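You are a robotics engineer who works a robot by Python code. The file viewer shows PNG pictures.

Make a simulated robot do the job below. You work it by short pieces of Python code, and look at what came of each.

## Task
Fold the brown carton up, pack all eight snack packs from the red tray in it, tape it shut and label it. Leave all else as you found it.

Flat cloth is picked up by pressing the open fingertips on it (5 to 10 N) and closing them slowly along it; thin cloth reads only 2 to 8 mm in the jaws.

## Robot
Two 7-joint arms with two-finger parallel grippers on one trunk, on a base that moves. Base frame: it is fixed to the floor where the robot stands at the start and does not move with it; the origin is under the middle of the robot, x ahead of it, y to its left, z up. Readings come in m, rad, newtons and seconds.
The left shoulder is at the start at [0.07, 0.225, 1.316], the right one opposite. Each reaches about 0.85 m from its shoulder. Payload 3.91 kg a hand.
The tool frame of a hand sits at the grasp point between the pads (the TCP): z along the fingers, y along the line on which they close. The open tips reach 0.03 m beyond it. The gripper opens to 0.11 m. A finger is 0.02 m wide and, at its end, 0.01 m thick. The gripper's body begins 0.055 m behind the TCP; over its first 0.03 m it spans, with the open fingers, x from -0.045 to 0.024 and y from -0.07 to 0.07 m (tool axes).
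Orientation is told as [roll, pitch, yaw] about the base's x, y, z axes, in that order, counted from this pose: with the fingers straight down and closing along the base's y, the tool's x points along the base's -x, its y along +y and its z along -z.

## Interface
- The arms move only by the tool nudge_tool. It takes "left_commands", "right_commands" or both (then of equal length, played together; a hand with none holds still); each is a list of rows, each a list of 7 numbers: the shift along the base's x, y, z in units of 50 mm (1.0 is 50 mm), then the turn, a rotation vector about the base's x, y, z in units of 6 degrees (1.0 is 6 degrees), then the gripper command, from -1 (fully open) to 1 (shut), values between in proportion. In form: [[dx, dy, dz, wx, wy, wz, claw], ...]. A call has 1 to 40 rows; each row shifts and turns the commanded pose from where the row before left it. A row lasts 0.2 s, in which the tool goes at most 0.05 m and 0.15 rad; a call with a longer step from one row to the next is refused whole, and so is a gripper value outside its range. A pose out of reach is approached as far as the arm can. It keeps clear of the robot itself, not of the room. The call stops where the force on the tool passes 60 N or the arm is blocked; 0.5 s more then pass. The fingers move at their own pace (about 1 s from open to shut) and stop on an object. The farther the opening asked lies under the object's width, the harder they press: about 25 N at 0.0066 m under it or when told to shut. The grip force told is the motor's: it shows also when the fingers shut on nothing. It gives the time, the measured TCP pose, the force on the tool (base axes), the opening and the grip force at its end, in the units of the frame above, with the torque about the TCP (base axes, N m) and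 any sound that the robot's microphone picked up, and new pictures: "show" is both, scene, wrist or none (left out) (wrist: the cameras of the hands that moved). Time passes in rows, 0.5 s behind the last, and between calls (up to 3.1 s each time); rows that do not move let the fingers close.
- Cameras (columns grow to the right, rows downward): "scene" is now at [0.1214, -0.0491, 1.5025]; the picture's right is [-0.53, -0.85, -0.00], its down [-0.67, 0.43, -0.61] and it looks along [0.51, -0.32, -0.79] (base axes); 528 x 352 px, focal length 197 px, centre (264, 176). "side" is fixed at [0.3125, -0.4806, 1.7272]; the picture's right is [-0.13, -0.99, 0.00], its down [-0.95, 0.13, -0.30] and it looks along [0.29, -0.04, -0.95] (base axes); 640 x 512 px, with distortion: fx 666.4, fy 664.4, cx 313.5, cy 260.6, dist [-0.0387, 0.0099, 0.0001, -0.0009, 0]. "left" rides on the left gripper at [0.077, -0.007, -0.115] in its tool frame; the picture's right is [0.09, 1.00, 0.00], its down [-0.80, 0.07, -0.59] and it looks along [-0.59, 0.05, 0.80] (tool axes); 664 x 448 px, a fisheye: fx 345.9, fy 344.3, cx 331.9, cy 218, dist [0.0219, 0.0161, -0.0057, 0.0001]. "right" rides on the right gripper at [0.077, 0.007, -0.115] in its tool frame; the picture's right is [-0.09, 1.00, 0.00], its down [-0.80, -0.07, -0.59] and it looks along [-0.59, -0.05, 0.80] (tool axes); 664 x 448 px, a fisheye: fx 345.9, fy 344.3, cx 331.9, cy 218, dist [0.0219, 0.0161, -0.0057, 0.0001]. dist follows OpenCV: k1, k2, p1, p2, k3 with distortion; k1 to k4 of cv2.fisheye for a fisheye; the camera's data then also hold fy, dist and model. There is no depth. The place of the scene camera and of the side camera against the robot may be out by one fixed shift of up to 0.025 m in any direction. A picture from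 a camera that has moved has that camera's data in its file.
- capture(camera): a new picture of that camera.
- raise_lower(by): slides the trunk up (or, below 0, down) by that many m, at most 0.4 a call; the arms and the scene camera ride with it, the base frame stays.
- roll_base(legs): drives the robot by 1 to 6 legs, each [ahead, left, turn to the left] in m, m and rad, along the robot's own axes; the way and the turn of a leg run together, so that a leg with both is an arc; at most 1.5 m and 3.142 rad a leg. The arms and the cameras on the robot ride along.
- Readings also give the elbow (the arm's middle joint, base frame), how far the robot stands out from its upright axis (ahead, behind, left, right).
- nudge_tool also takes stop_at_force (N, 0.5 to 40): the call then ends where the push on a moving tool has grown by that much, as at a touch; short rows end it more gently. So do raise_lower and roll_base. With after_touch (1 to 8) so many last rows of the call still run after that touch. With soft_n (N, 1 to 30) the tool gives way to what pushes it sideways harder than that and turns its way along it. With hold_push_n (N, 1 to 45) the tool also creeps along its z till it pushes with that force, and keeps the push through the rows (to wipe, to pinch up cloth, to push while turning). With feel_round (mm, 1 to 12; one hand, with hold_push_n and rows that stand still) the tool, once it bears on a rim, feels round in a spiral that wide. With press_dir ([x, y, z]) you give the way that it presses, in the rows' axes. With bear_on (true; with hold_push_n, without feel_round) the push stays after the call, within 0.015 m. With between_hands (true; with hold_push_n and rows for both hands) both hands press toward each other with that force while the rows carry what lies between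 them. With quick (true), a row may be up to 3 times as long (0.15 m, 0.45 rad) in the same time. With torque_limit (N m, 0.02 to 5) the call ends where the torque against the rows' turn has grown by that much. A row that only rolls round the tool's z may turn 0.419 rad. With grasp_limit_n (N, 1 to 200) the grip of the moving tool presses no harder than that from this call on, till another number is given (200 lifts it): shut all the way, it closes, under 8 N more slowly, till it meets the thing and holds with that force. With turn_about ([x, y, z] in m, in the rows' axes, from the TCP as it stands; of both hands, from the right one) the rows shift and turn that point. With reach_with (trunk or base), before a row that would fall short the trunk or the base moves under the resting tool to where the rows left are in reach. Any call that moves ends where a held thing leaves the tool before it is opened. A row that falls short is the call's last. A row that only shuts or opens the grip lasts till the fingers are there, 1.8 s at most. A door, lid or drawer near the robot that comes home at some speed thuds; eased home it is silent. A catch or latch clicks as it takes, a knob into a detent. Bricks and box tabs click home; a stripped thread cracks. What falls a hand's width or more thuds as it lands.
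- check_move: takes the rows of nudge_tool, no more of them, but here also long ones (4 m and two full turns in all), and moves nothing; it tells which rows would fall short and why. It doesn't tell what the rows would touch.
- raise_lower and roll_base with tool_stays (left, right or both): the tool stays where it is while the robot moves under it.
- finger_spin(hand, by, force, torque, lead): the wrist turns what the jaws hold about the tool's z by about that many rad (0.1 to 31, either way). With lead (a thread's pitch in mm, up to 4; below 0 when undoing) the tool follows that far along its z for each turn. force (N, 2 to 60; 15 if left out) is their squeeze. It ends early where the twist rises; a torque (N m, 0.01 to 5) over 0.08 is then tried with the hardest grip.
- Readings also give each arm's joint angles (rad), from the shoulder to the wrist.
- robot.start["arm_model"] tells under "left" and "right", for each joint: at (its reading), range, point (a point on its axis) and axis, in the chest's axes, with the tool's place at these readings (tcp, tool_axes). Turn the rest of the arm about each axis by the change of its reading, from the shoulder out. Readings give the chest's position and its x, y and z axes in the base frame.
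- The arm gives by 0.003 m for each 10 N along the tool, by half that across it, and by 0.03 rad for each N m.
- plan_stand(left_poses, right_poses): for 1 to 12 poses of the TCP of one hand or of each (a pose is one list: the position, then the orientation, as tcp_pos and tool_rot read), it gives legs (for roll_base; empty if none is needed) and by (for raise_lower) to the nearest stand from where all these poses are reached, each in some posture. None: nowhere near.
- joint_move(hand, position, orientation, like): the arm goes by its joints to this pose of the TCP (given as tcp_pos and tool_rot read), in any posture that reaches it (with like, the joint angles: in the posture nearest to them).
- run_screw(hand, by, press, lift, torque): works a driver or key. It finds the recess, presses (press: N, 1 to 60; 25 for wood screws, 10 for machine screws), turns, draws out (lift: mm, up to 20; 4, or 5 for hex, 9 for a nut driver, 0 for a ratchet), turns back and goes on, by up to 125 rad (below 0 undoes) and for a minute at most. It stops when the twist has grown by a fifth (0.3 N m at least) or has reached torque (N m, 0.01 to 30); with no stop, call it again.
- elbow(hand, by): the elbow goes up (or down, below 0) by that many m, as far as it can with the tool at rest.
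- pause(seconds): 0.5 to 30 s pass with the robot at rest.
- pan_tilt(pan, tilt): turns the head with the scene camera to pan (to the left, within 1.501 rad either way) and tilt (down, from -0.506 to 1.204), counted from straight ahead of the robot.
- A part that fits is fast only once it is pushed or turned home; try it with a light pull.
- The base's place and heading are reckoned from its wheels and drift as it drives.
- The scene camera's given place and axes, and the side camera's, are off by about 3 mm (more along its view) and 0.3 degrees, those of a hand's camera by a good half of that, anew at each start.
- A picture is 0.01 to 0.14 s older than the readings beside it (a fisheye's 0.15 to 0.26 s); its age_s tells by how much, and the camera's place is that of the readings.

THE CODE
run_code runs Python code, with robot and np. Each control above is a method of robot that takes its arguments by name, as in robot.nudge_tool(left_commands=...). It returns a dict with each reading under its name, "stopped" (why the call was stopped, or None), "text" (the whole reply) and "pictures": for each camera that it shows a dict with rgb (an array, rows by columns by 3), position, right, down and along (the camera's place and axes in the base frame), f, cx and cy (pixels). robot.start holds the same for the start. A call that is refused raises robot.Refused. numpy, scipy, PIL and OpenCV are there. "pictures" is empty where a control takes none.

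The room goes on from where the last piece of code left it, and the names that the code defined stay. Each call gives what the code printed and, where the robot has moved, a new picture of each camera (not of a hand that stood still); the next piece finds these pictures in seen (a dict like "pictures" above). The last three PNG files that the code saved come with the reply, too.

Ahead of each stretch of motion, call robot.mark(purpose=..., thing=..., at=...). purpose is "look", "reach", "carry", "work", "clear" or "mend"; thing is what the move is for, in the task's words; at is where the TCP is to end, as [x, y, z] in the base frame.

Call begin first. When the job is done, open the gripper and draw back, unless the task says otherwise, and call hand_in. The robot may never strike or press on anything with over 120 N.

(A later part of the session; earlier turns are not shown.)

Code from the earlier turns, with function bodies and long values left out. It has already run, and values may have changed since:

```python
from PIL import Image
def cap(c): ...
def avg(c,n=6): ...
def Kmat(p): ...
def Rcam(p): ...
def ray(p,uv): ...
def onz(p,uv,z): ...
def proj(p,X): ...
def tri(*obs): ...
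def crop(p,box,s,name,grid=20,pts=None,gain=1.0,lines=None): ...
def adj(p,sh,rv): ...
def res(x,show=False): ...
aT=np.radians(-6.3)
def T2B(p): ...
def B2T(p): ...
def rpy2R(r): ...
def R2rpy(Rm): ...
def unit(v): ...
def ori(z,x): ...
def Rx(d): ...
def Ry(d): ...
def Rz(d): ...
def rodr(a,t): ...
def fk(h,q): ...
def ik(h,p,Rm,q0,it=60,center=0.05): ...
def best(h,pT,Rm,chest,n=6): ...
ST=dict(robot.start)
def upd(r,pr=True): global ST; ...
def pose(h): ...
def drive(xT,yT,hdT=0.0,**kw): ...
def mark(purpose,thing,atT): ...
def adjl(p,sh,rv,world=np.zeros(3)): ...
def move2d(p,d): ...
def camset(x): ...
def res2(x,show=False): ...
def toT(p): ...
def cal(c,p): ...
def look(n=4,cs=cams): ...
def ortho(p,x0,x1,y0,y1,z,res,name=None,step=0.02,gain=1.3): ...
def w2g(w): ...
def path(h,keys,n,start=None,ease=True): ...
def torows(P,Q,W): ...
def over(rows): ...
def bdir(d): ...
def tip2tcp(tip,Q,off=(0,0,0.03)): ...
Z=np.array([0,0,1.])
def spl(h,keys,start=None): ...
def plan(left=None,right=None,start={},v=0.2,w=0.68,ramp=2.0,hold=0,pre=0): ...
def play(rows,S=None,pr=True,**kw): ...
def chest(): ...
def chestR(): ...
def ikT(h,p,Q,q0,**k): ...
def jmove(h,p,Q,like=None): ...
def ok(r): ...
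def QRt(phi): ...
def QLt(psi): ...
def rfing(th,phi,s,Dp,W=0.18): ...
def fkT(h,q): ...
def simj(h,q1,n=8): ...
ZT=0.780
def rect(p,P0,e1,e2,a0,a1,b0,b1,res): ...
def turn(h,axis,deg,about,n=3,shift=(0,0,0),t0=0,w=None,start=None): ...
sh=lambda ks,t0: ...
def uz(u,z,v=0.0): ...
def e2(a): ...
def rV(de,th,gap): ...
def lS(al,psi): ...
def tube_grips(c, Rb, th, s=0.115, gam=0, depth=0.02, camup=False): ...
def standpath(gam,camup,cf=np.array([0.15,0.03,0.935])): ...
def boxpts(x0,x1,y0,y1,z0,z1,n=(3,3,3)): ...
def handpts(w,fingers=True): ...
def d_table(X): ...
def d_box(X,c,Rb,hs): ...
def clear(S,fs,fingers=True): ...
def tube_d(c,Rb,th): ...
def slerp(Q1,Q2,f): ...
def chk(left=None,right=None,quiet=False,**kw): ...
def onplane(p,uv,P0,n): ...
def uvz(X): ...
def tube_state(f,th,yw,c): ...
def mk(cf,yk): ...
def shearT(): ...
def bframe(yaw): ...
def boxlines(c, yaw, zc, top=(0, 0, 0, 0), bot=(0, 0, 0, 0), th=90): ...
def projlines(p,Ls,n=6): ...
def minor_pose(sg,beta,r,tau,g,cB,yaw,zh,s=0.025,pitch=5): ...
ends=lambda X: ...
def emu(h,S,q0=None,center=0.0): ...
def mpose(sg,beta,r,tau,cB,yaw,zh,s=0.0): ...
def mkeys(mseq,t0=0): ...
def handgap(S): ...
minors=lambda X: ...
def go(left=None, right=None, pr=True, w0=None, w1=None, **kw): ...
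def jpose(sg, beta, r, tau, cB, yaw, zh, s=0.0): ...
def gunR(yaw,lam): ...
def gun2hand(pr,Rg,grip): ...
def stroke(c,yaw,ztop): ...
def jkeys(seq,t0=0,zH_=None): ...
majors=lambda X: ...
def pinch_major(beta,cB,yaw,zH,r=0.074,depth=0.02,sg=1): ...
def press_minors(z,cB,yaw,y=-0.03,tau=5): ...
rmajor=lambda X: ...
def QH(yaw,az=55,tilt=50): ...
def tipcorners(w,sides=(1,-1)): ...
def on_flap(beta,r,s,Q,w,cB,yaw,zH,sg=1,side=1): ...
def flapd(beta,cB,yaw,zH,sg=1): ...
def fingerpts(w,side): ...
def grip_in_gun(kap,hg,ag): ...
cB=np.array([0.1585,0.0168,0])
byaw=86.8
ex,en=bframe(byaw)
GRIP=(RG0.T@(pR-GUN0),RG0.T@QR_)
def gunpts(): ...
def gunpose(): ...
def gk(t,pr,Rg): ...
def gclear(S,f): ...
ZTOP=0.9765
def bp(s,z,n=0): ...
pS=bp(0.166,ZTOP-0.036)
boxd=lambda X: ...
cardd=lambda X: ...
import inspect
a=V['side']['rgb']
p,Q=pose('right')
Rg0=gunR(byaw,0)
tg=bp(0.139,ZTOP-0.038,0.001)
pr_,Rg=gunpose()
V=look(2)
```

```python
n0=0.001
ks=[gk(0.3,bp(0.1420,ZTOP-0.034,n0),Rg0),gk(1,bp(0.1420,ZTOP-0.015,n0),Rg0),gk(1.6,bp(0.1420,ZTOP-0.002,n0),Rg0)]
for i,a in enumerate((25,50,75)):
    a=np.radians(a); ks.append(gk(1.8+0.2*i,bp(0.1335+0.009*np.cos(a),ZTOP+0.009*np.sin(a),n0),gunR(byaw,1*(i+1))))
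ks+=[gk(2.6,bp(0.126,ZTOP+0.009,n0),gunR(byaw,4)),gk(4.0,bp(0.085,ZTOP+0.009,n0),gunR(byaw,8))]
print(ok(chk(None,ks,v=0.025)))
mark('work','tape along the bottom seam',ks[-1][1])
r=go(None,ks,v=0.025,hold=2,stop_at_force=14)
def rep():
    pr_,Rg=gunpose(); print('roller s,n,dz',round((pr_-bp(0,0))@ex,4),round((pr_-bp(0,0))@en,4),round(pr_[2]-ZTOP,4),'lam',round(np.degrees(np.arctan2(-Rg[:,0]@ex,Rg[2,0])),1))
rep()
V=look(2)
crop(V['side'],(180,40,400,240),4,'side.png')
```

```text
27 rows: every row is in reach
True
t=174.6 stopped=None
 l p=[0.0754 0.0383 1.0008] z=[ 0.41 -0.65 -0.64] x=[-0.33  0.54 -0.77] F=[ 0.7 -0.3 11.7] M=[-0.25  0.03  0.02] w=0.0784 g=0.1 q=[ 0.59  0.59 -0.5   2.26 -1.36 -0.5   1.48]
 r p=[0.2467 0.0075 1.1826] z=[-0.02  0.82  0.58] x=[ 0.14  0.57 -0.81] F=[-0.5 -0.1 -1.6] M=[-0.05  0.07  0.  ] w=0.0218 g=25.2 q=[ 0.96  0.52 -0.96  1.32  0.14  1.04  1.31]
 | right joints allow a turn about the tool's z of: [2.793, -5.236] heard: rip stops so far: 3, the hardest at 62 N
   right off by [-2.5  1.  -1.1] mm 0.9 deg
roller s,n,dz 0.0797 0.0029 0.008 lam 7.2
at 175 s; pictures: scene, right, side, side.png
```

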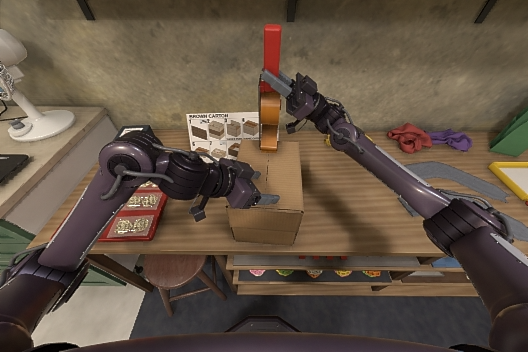

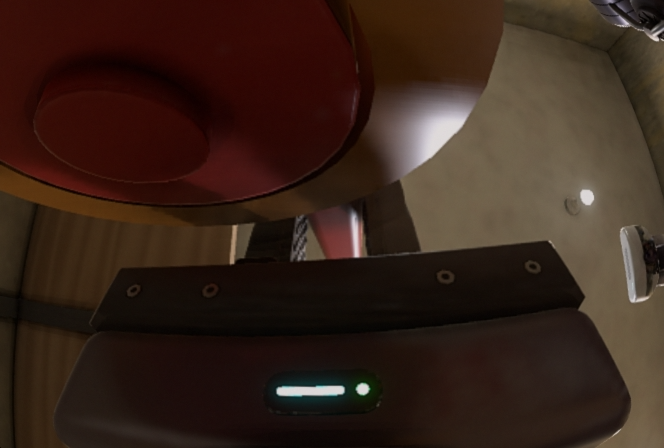

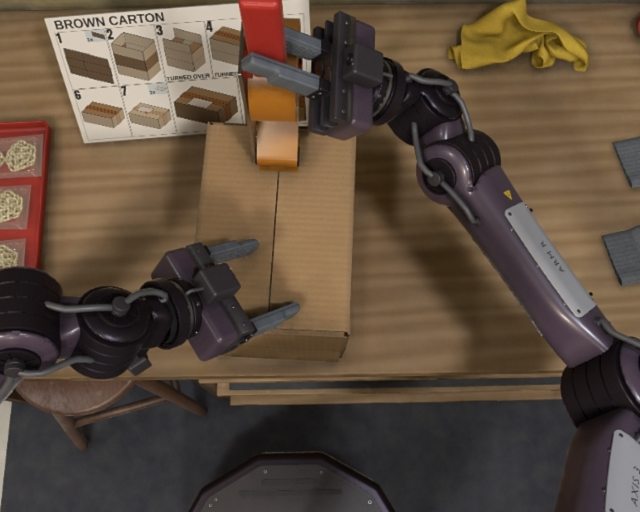

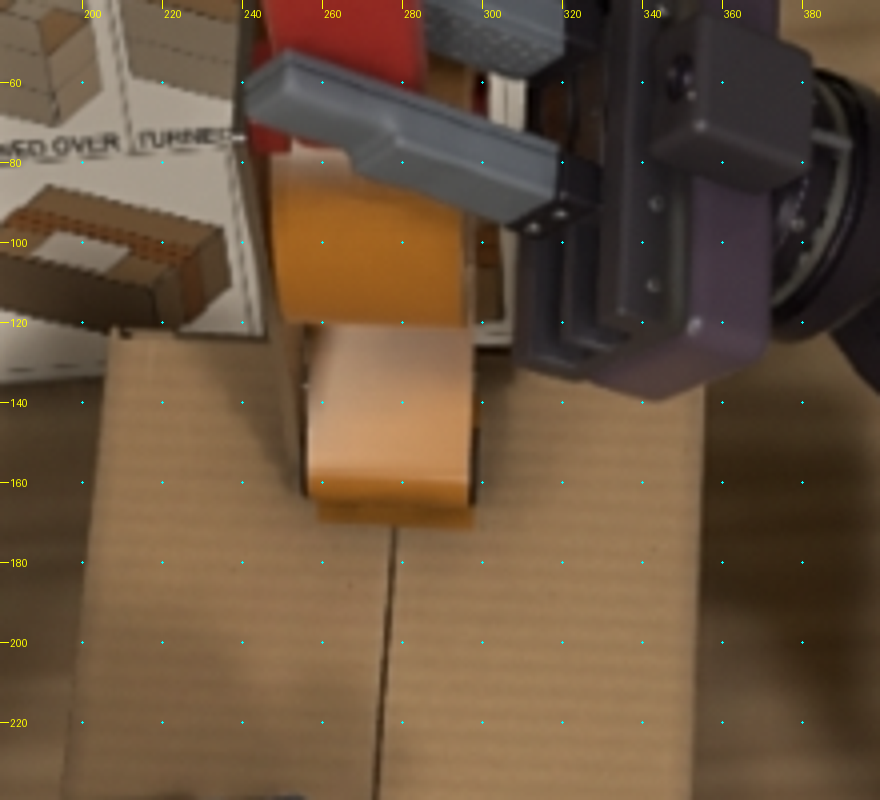

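```python
pr_,Rg=gunpose(); dz0=pr_[2]-ZTOP
ks=[gk(0.5,bp(0.070,ZTOP+dz0-0.003,0.002),gunR(byaw,8.5)),gk(3,bp(0.008,ZTOP+dz0-0.003,0.002),gunR(byaw,12))]
rows,S=plan(None,ks,v=0.04)
pl,Ql=pose('left'); HL=pl+handpts(0.078)@Ql.T
print(gclear(S['right'],lambda P:np.linalg.norm(P[:,None]-HL[None],axis=2).min(1)))
print(ok(chk(None,ks,v=0.04)))
mark('work','tape along the bottom seam',ks[-1][1])
r=go(None,ks,v=0.04,hold=2)
rep()
V=look(2)
crop(V['side'],(160,80,400,320),4,'side.png')
```

```text
[0.096 0.093 0.089 0.083 0.077 0.072 0.066 0.06  0.054 0.048 0.042 0.035 0.029 0.026]
13 rows: every row is in reach
True
t=177.8 stopped=None
 l p=[0.0751 0.0382 1.0008] z=[ 0.41 -0.65 -0.64] x=[-0.33  0.54 -0.77] F=[ 0.5  0.5 10.6] M=[-0.25  0.01 -0.01] w=0.0784 g=0.1 q=[ 0.59  0.59 -0.5   2.26 -1.36 -0.5   1.48]
 r p=[0.1565 0.0109 1.1835] z=[-0.08  0.82  0.57] x=[ 0.22  0.57 -0.79] F=[1.3 0.2 5.7] M=[-0.   -0.16 -0.01] w=0.0218 g=24.9 q=[ 0.85  0.72 -1.01  1.68  0.24  0.92  1.22]
 | right joints allow a turn about the tool's z of: [2.618, -4.712] heard: rip, rip stops so far: 3, the hardest at 62 N
   right off by [-2.  -1.6  3.8] mm 0.9 deg
roller s,n,dz 0.0091 0.0013 0.009 lam 12.9
at 178 s; pictures: scene, right, side, side.png
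```

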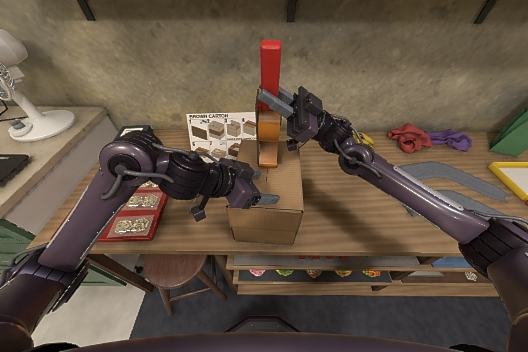

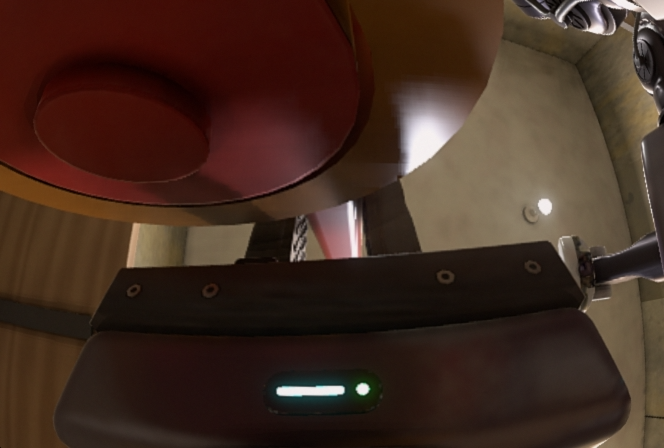

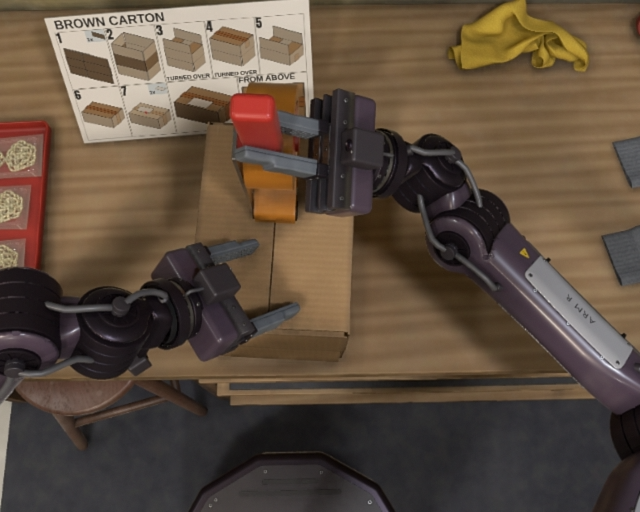

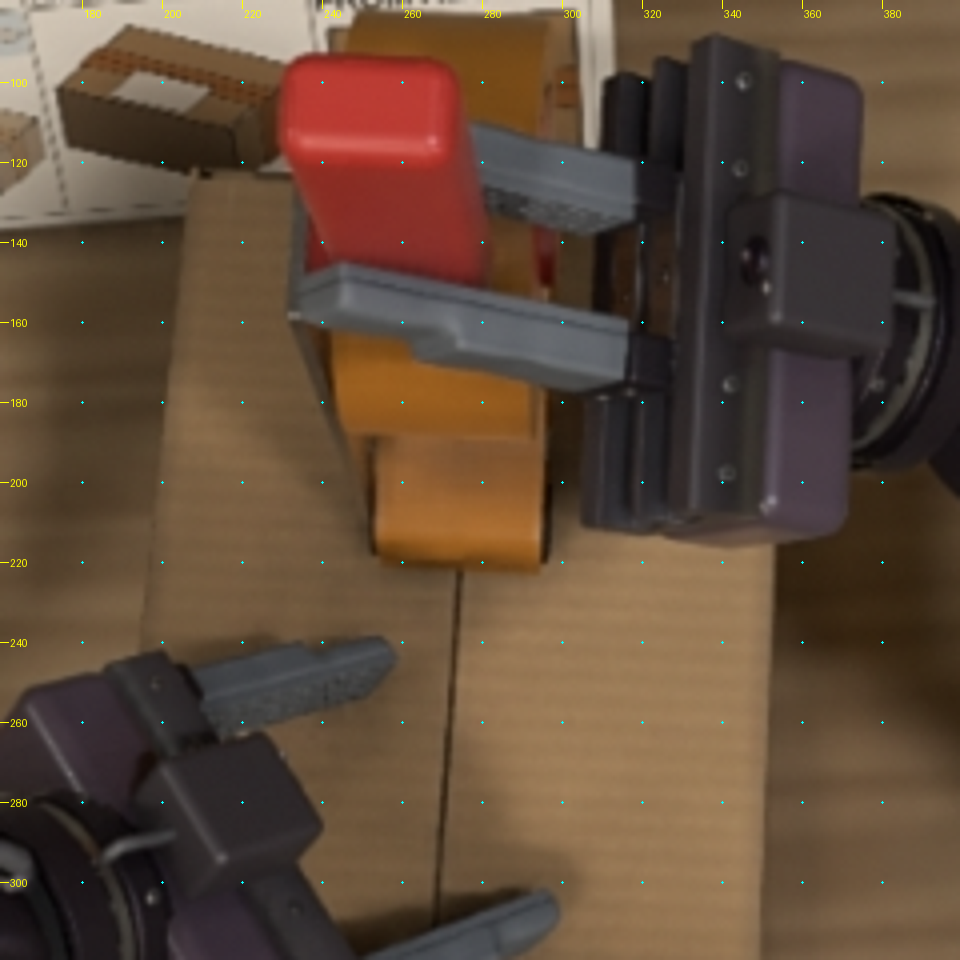

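```python
pl,Ql=pose('left')
tc=pl+Ql@np.array([0,0,0.03]); print('tip centre s,n',(tc-bp(0,0))@ex,(tc-bp(0,0))@en)
tgt=bp(-0.045,tc[2],0.066); d=tgt-tc
ks=[(0.35,pl+Z*0.012,Ql,0.078),(0.7,pl+Z*0.019+d*0.35,Ql,0.055),(1.2,pl+Z*0.017+d*0.93,Ql,0.02),(1.6,pl+Z*0.009+d,Ql,0.02)]
rows,S=plan(ks,None,v=0.1)
pr_,Rg=gunpose(); GP=pr_+gunpts()@Rg.T
clear(S,{'gun':lambda P:np.linalg.norm(P[:,None]-GP[None],axis=2).min(1)})
print(ok(chk(ks,None,v=0.1)))
mark('reach','left flap, to steady the carton',pl+d)
r=go(ks,None,v=0.1)
r=go([(1,pose('left')[0]-Z*0.02,Ql,None)],None,v=0.025,stop_at_force=9,hold=0)
rep()
V=look(2)
crop(V['side'],(160,120,400,360),4,'side.png')
```

```text
tip centre s,n -0.07113912411731431 -0.0022428282828544197
left gun min 0.027 at row 0 of 6 last 0.049
6 rows: every row is in reach
True
t=179.3 stopped=None
 l p=[0.1028 0.1051 1.0046] z=[ 0.41 -0.65 -0.64] x=[-0.34  0.55 -0.77] F=[0.1 0.4 0. ] M=[0.01 0.01 0.03] w=0.0204 g=0.1 q=[ 0.67  0.92 -0.55  2.22 -1.16 -0.22  1.42]
 r p=[0.1568 0.011  1.1835] z=[-0.08  0.82  0.56] x=[ 0.21  0.57 -0.8 ] F=[ 0.7 -0.7  6.3] M=[-0.05 -0.11  0.01] w=0.0218 g=25.8 q=[ 0.85  0.72 -1.01  1.69  0.24  0.92  1.23]
 | left joints allow a turn about the tool's z of: [4.538, -1.571] stops so far: 3, the hardest at 62 N
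   left off by [-2.2  0.3 -5.2] mm 0.6 deg
t=180.7 stopped=stopped in row 4 (left hand): the force on the tool changed by as much as was asked; the commanded pose now lies on the row's line, as far along as the tool got
 l p=[0.1053 0.1047 1.    ] z=[ 0.41 -0.65 -0.63] x=[-0.33  0.54 -0.77] F=[-0.5 -0.1  1.2] M=[-0.01  0.01  0.04] w=0.0204 g=0.1 q=[ 0.65  0.93 -0.54  2.22 -1.13 -0.22  1.39]
 r p=[0.1566 0.0112 1.1836] z=[-0.08  0.82  0.56] x=[ 0.21  0.57 -0.8 ] F=[-0.8  0.7  1.5] M=[-0.03  0.17 -0.01] w=0.0218 g=25.2 q=[ 0.85  0.72 -1.01  1.69  0.23  0.92  1.23]
 | left joints allow a turn about the tool's z of: [4.538, -1.571] stops so far: 3, the hardest at 62 N stopped in row 4 (left hand): the force on the tool changed by as much as was asked; the commanded pose now lies on the row's line, as far along as the tool got
roller s,n,dz 0.0081 0.0006 0.009 lam 12.6
at 181 s; pictures: scene, left, side, side.png
```

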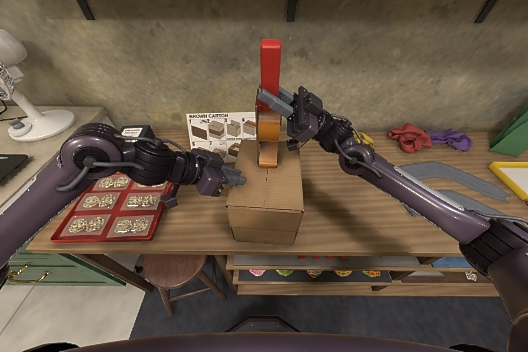

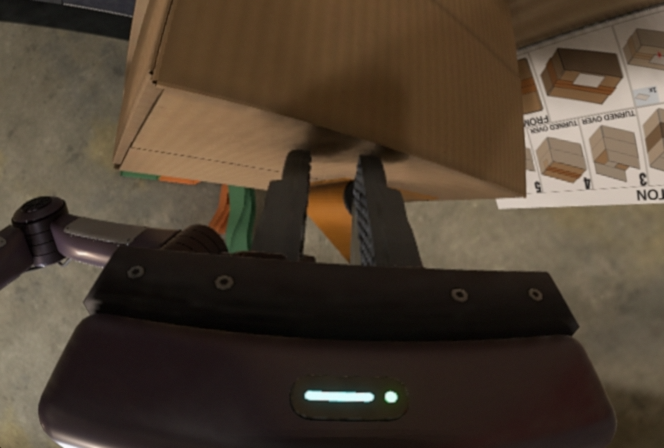

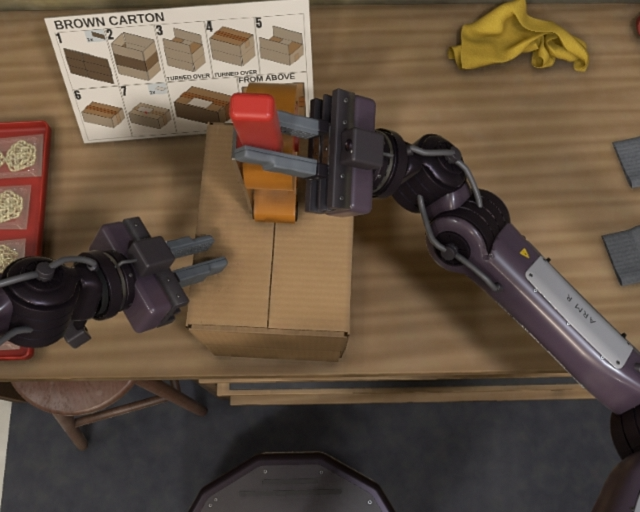

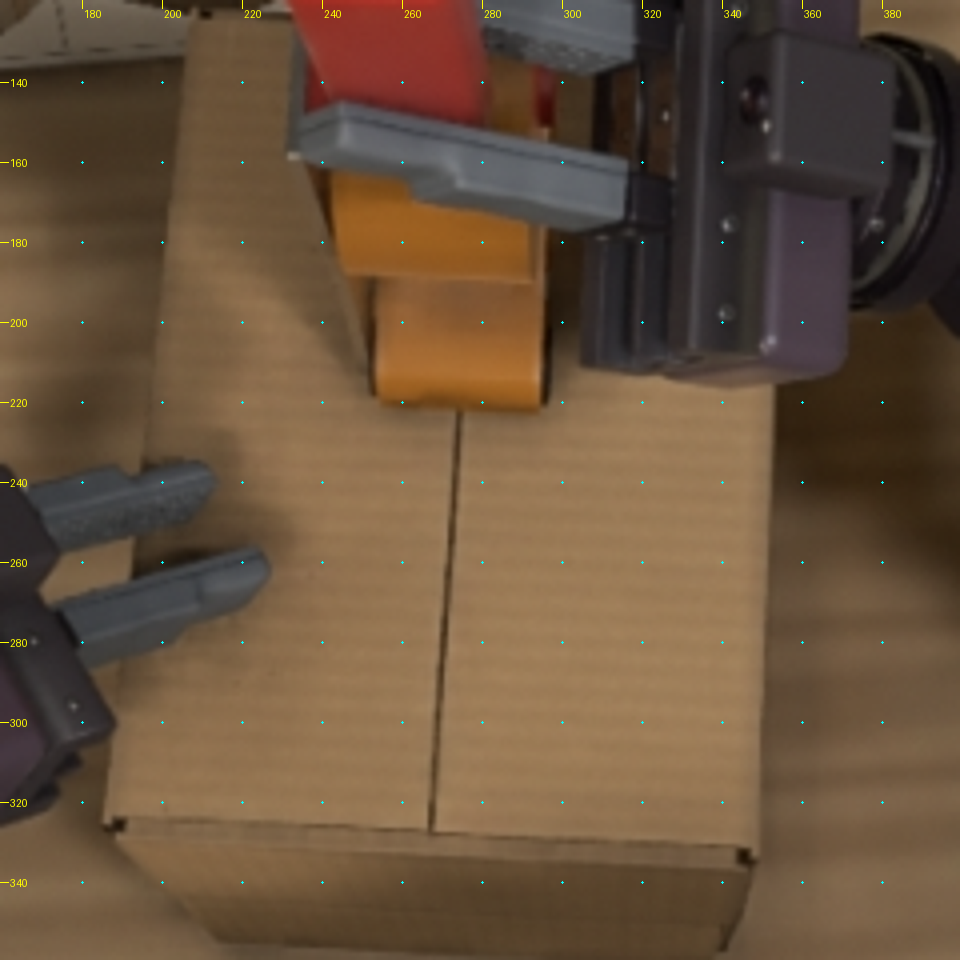

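```python
pl,Ql=pose('left'); p,Q=pose('right')
mark('work','tape along the bottom seam',p-ex*0.07)
r=go([(1,pl-Z*0.005,Ql,None)],[(1,p-Z*0.0012,Q,None)],v=0.02,ramp=1)
x,y,h=ST['robot x, y, heading']; b=B2T([x,y,0]); print(b,np.degrees(h-aT))
t=b-ex*0.07
r=drive(t[0],t[1],np.degrees(h-aT),tool_stays='left')
rep()
V=look(2)
crop(V['side'],(160,120,400,360),4,'side.png')
```

```text
t=181.4 stopped=None
 l p=[0.1052 0.1046 1.0009] z=[ 0.42 -0.65 -0.63] x=[-0.33  0.54 -0.78] F=[-0.5 -0.7 12.3] M=[-0.21 -0.13 -0.01] w=0.0204 g=0.0 q=[ 0.64  0.93 -0.54  2.21 -1.12 -0.22  1.38]
 r p=[0.1562 0.0111 1.1836] z=[-0.08  0.82  0.56] x=[ 0.21  0.57 -0.8 ] F=[1.  0.4 1.4] M=[0.05 0.07 0.  ] w=0.0218 g=24.6 q=[ 0.85  0.72 -1.01  1.69  0.23  0.92  1.23]
 | left joints allow a turn about the tool's z of: [4.363, -1.571] right joints allow a turn about the tool's z of: [2.618, -4.712] stops so far: 3, the hardest at 62 N
   left off by [-0.2 -0.1  5.9] mm 0.2 deg
   right off by [-0.4 -0.   1.2] mm 0.1 deg
[-0.3481  0.0235  0.    ] 0.6277178282048499
t=183.5 stopped=None
 l p=[0.1024 0.105  1.0016] z=[ 0.41 -0.66 -0.63] x=[-0.33  0.54 -0.78] F=[-0.5 -0.9 11.4] M=[-0.17 -0.07  0.02] w=0.0204 g=0.0 q=[ 0.79  0.78 -0.62  1.93 -1.16 -0.21  1.25]
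 r p=[0.0854 0.0154 1.1831] z=[-0.08  0.82  0.56] x=[ 0.22  0.57 -0.79] F=[ 0.4 -1.1  0.7] M=[-0.1   0.06  0.  ] w=0.0218 g=24.8 q=[ 0.85  0.72 -1.01  1.68  0.23  0.92  1.22]
 | heard: rip stops so far: 3, the hardest at 62 N
base T [-0.421   0.0286] 0.6277178282048499 chest [-0.4268  0.0274  1.1855] [0.575, 0.266, 0.509, 0.489]
roller s,n,dz -0.0623 0.0012 0.0086 lam 12.8
at 184 s; pictures: scene, right, side, side.png
```

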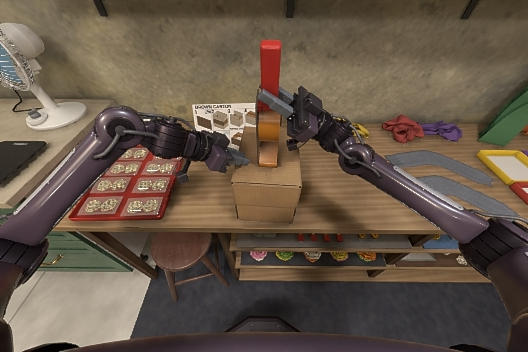

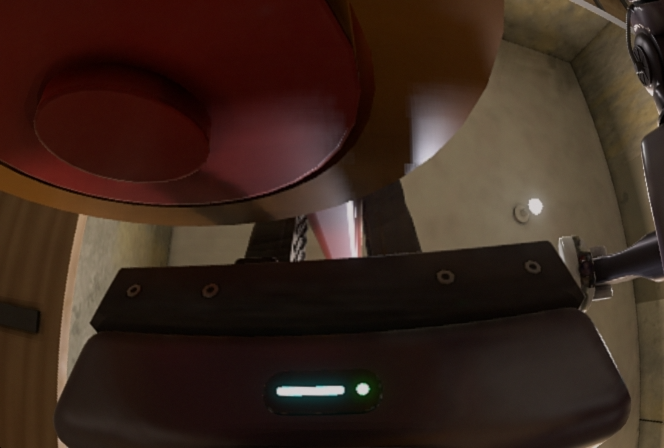

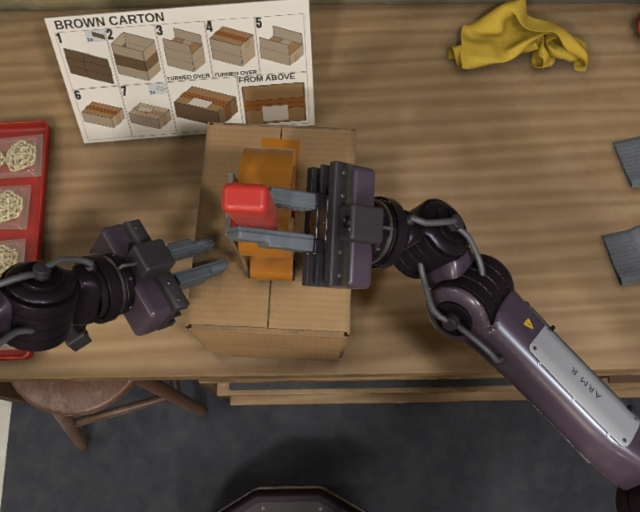

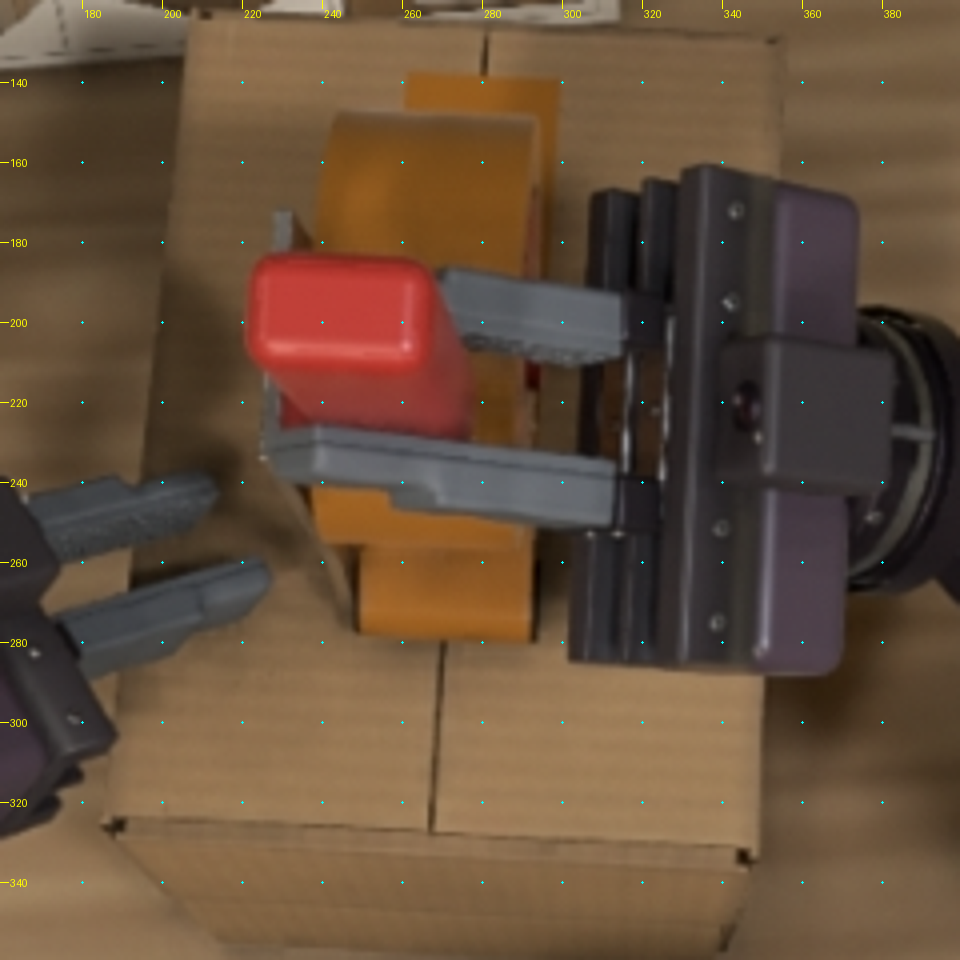

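```python
pr_,Rg=gunpose()
def nearpath(lam_end,dz,pre=0.003,n0=0.001,s_edge=-0.1335,rr=0.009):
    ks=[gk(1,bp(s_edge+0.012,ZTOP+dz,n0),gunR(byaw,25))]
    for i,a in enumerate((0,22.5,45,67.5,90)):
        a_=np.radians(a); rad=rr-pre*a/90 if a else dz
        rad=dz+(rr-pre-dz)*a/90
        ks.append(gk(1.4+0.4*i,bp(s_edge-rad*np.sin(a_),ZTOP+rad*np.cos(a_),n0),gunR(byaw,28+(lam_end-5-28)*a/90)))
    ks.append(gk(4.2,bp(s_edge-(rr-pre),ZTOP-0.042,n0),gunR(byaw,lam_end)))
    return ks
for le in (60,70,80,90):
    r=chk(None,nearpath(le,0.0086),v=0.05)
```

```text
30 rows: every row is in reach
33 rows: every row is in reach
37 rows: every row is in reach
41 rows: every row is in reach
at 184 s; pictures: scene, side
```

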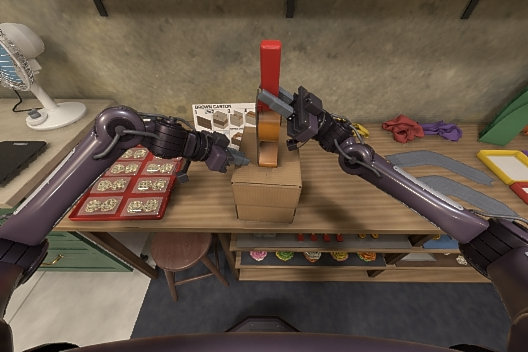

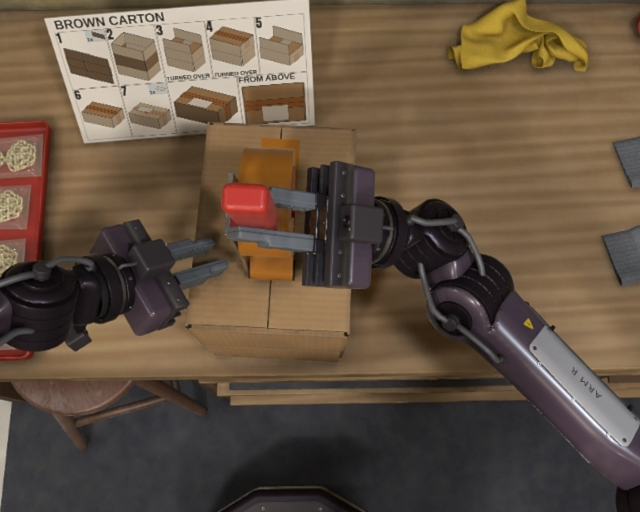

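```python
p,Q=pose('right')
mark('work','tape along the bottom seam',p-ex*0.05)
x,y,h=ST['robot x, y, heading']; b=B2T([x,y,0]); t=b-ex*0.05
r=drive(t[0],t[1],np.degrees(h-aT),tool_stays='left')
rep()
pr_,Rg=gunpose(); dz=pr_[2]-ZTOP; n0=0.001
ks=[gk(0.6,bp(-0.124,ZTOP+dz-0.001,n0),gunR(byaw,20))]
for i,(a,rad) in enumerate(((0,dz-0.001),(22.5,0.0072),(45,0.007),(67.5,0.0075),(90,0.0085))):
    a_=np.radians(a); ks.append(gk(1.1+0.5*i,bp(-0.1335-rad*np.sin(a_),ZTOP+rad*np.cos(a_),n0),gunR(byaw,28+52*a/90)))
ks.append(gk(3.5,bp(-0.142,ZTOP-0.006,n0),gunR(byaw,84)))
rows,S=plan(None,ks,v=0.08,w=0.4)
o=emu('right',S['right'])
print([ (round(e,4),round(mg,2)) for q,e,mg,pts in o[::4]]); print(o[-1][0].round(2)); print(o[-1][3].round(3))
clear(S,{'carton':lambda P:d_box(P,np.array([cB[0],cB[1],(ZT+ZTOP)/2]),np.c_[ex,en,Z],np.array([0.1335,0.0935,(ZTOP-ZT)/2]))}) if False else None
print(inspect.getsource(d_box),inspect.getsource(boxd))
print(ok(chk(None,ks,v=0.08,w=0.4)))
```

```text
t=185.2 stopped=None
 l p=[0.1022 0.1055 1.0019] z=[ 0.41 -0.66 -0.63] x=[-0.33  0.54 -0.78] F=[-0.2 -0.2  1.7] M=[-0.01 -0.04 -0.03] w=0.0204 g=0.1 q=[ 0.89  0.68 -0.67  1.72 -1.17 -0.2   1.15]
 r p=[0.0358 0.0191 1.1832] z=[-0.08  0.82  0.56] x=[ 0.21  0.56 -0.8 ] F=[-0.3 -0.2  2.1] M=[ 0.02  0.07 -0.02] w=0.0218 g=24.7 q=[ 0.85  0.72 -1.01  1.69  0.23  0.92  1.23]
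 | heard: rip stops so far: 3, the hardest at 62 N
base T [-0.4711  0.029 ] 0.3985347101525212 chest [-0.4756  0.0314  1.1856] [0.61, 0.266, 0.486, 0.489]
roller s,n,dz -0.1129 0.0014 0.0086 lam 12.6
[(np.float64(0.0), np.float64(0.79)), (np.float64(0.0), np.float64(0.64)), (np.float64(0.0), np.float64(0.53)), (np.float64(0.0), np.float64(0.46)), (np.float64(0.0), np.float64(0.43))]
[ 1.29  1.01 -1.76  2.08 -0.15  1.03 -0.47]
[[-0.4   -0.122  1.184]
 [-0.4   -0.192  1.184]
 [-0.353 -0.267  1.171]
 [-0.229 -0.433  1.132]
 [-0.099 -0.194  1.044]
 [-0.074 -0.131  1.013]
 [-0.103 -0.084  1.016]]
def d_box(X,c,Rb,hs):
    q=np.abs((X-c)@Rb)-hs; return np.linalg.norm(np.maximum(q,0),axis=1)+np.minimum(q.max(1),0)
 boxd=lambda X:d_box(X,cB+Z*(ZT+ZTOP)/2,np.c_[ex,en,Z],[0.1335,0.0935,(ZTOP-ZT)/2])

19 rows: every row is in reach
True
at 185 s; pictures: scene, right, side
```

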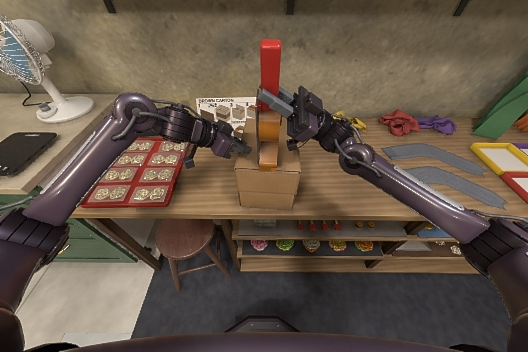

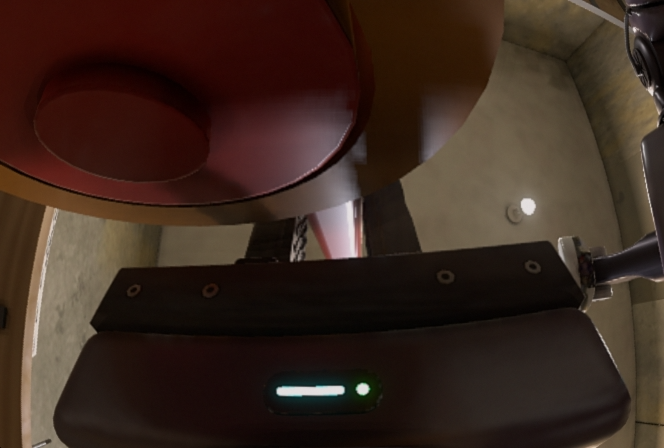

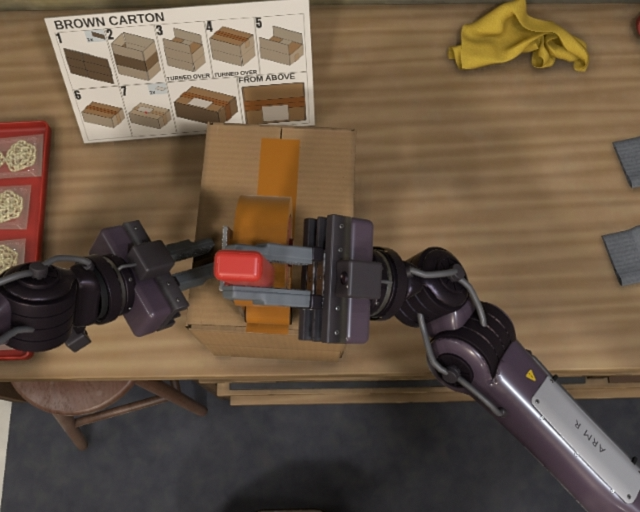

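```python
clear(S,{'carton':boxd,'table':d_table})
pl,Ql=pose('left')
kl=[(0.5,pl-Z*0.0055,Ql,None),(3.5,None,None,None)]
mark('work','tape round the near edge',ks[-1][1])
r=go(kl,ks,v=0.08,w=0.3,hold=2)
rep()
V=look(2)
crop(V['side'],(160,220,400,460),4,'side.png')
crop(V['scene'],(210,120,330,240),8,'scene.png')
```

```text
right carton min 0.043 at row 19 of 19 last 0.043
right table min 0.193 at row 19 of 19 last 0.193
t=190.3 stopped=None
 l p=[0.1025 0.1052 1.0015] z=[ 0.42 -0.66 -0.62] x=[-0.33  0.53 -0.78] F=[-0.4 -0.1  8.5] M=[-0.14 -0.04  0.  ] w=0.0204 g=0.2 q=[ 0.88  0.68 -0.66  1.72 -1.15 -0.2   1.14]
 r p=[-0.1763  0.0291  1.0225] z=[-0.53  0.85  0.06] x=[ 0.84  0.53 -0.09] F=[-2.7  0.3 -3.1] M=[-0.01  0.43 -0.04] w=0.0218 g=24.8 q=[ 1.28  1.   -1.75  2.06 -0.16  1.03 -0.48]
 | left joints allow a turn about the tool's z of: [4.363, -1.92] right joints allow a turn about the tool's z of: [3.84, -2.793] heard: rip stops so far: 3, the hardest at 62 N
   left off by [ 0.2 -0.3  5.1] mm 0.5 deg
   right off by [-2.1 -1.1 -1.9] mm 0.3 deg
roller s,n,dz -0.1443 0.0001 -0.0087 lam 83.8
at 190 s; pictures: scene, right, side, side.png, scene.png
```

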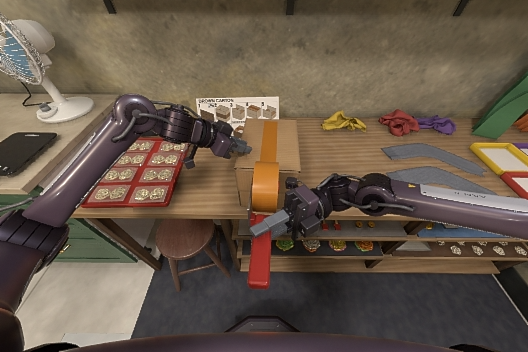

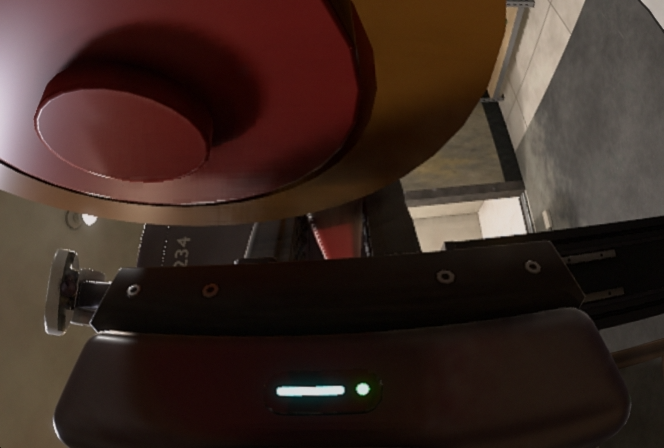

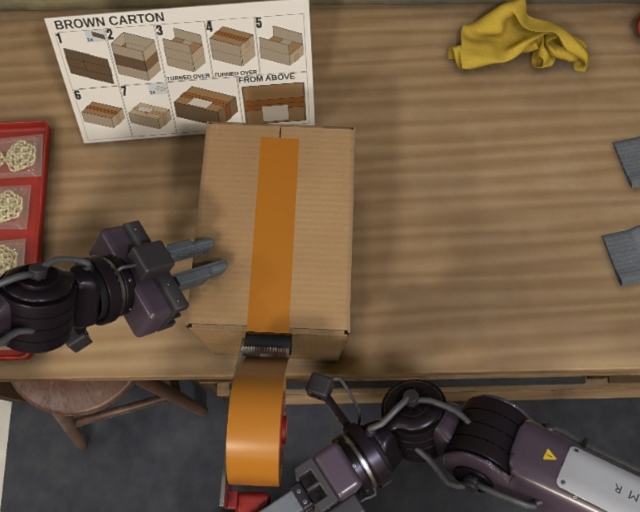

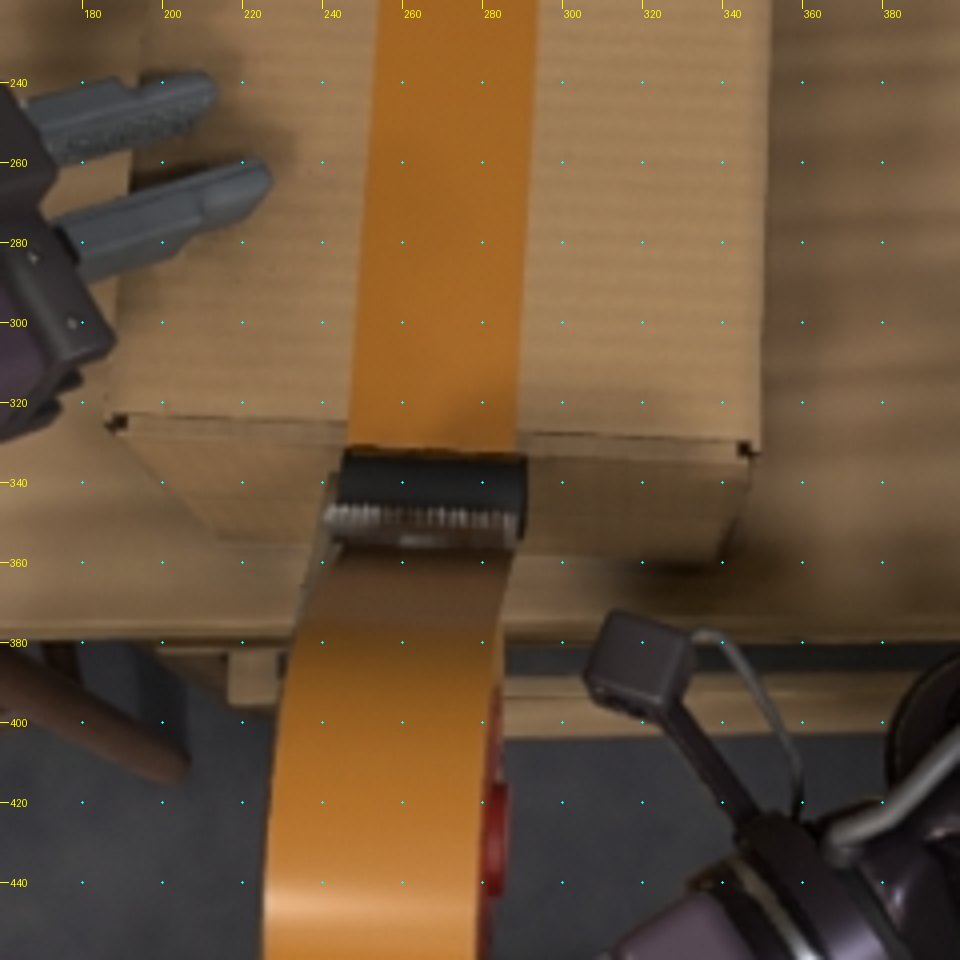

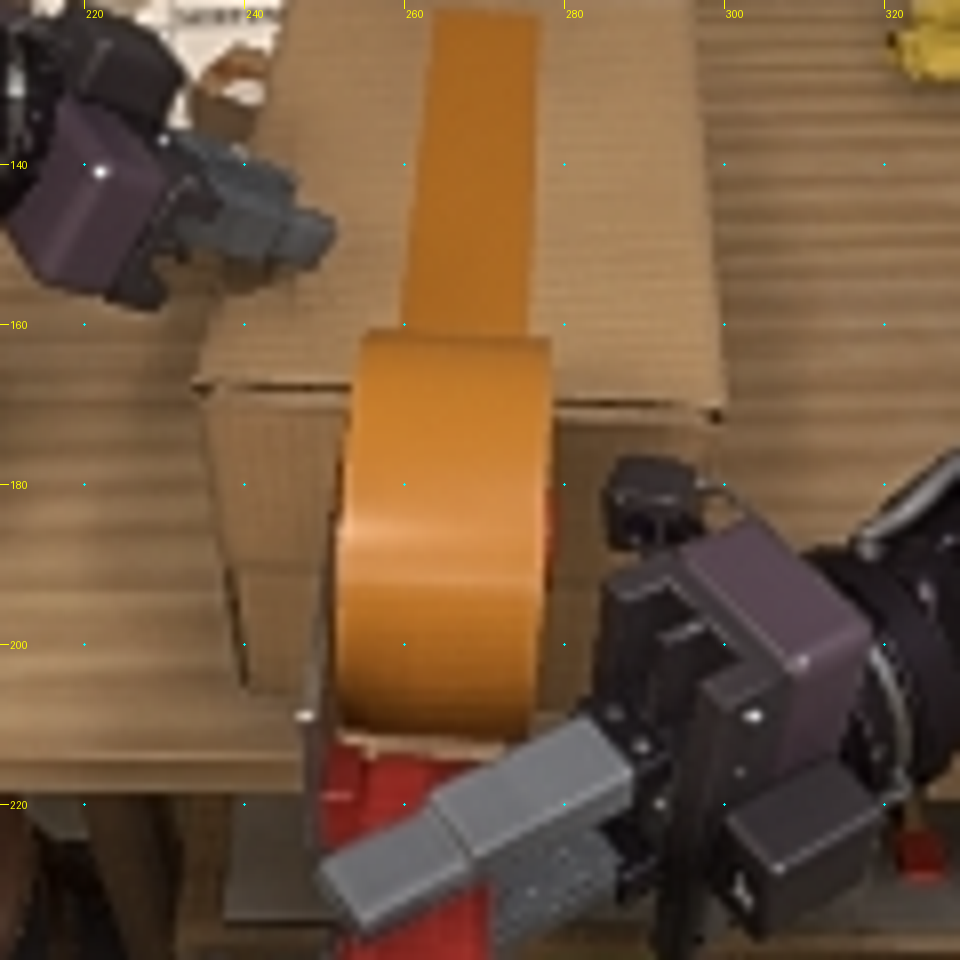

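```python
pr_,Rg=gunpose()
ks=[gk(0.3,pr_+ex*0.001,Rg),gk(2,pr_+ex*0.001-Z*0.043,gunR(byaw,80))]
print(ok(chk(None,ks,v=0.025)))
mark('work','tape down the near end wall',ks[-1][1])
r=go(None,ks,v=0.025,hold=1,hold_push_n=5,press_dir=bdir(ex))
rep()
V=look(2)
crop(V['side'],(200,280,360,440),6,'side.png')
crop(V['scene'],(210,120,330,240),8,'scene.png')
```

```text
8 rows: every row is in reach
True
t=192.5 stopped=None
 l p=[0.1024 0.1053 1.0015] z=[ 0.42 -0.66 -0.62] x=[-0.33  0.53 -0.78] F=[-0.2 -0.1  8. ] M=[-0.16 -0.01  0.01] w=0.0204 g=0.1 q=[ 0.88  0.68 -0.66  1.72 -1.15 -0.2   1.14]
 r p=[-0.1692  0.0298  0.9924] z=[-0.52  0.85  0.1 ] x=[ 0.83  0.53 -0.14] F=[-4.5 -0.1 -4.7] M=[-0.03  0.53 -0.01] w=0.0218 g=25.3 q=[ 1.21  0.95 -1.77  1.97 -0.14  1.08 -0.49]
 | right joints allow a turn about the tool's z of: [3.84, -2.967] heard: rip stops so far: 3, the hardest at 62 N
   right off by [2.1 0.6 0.5] mm 0.4 deg
roller s,n,dz -0.1416 0.0017 -0.052 lam 79.8
at 193 s; pictures: scene, right, side, side.png, scene.png
```

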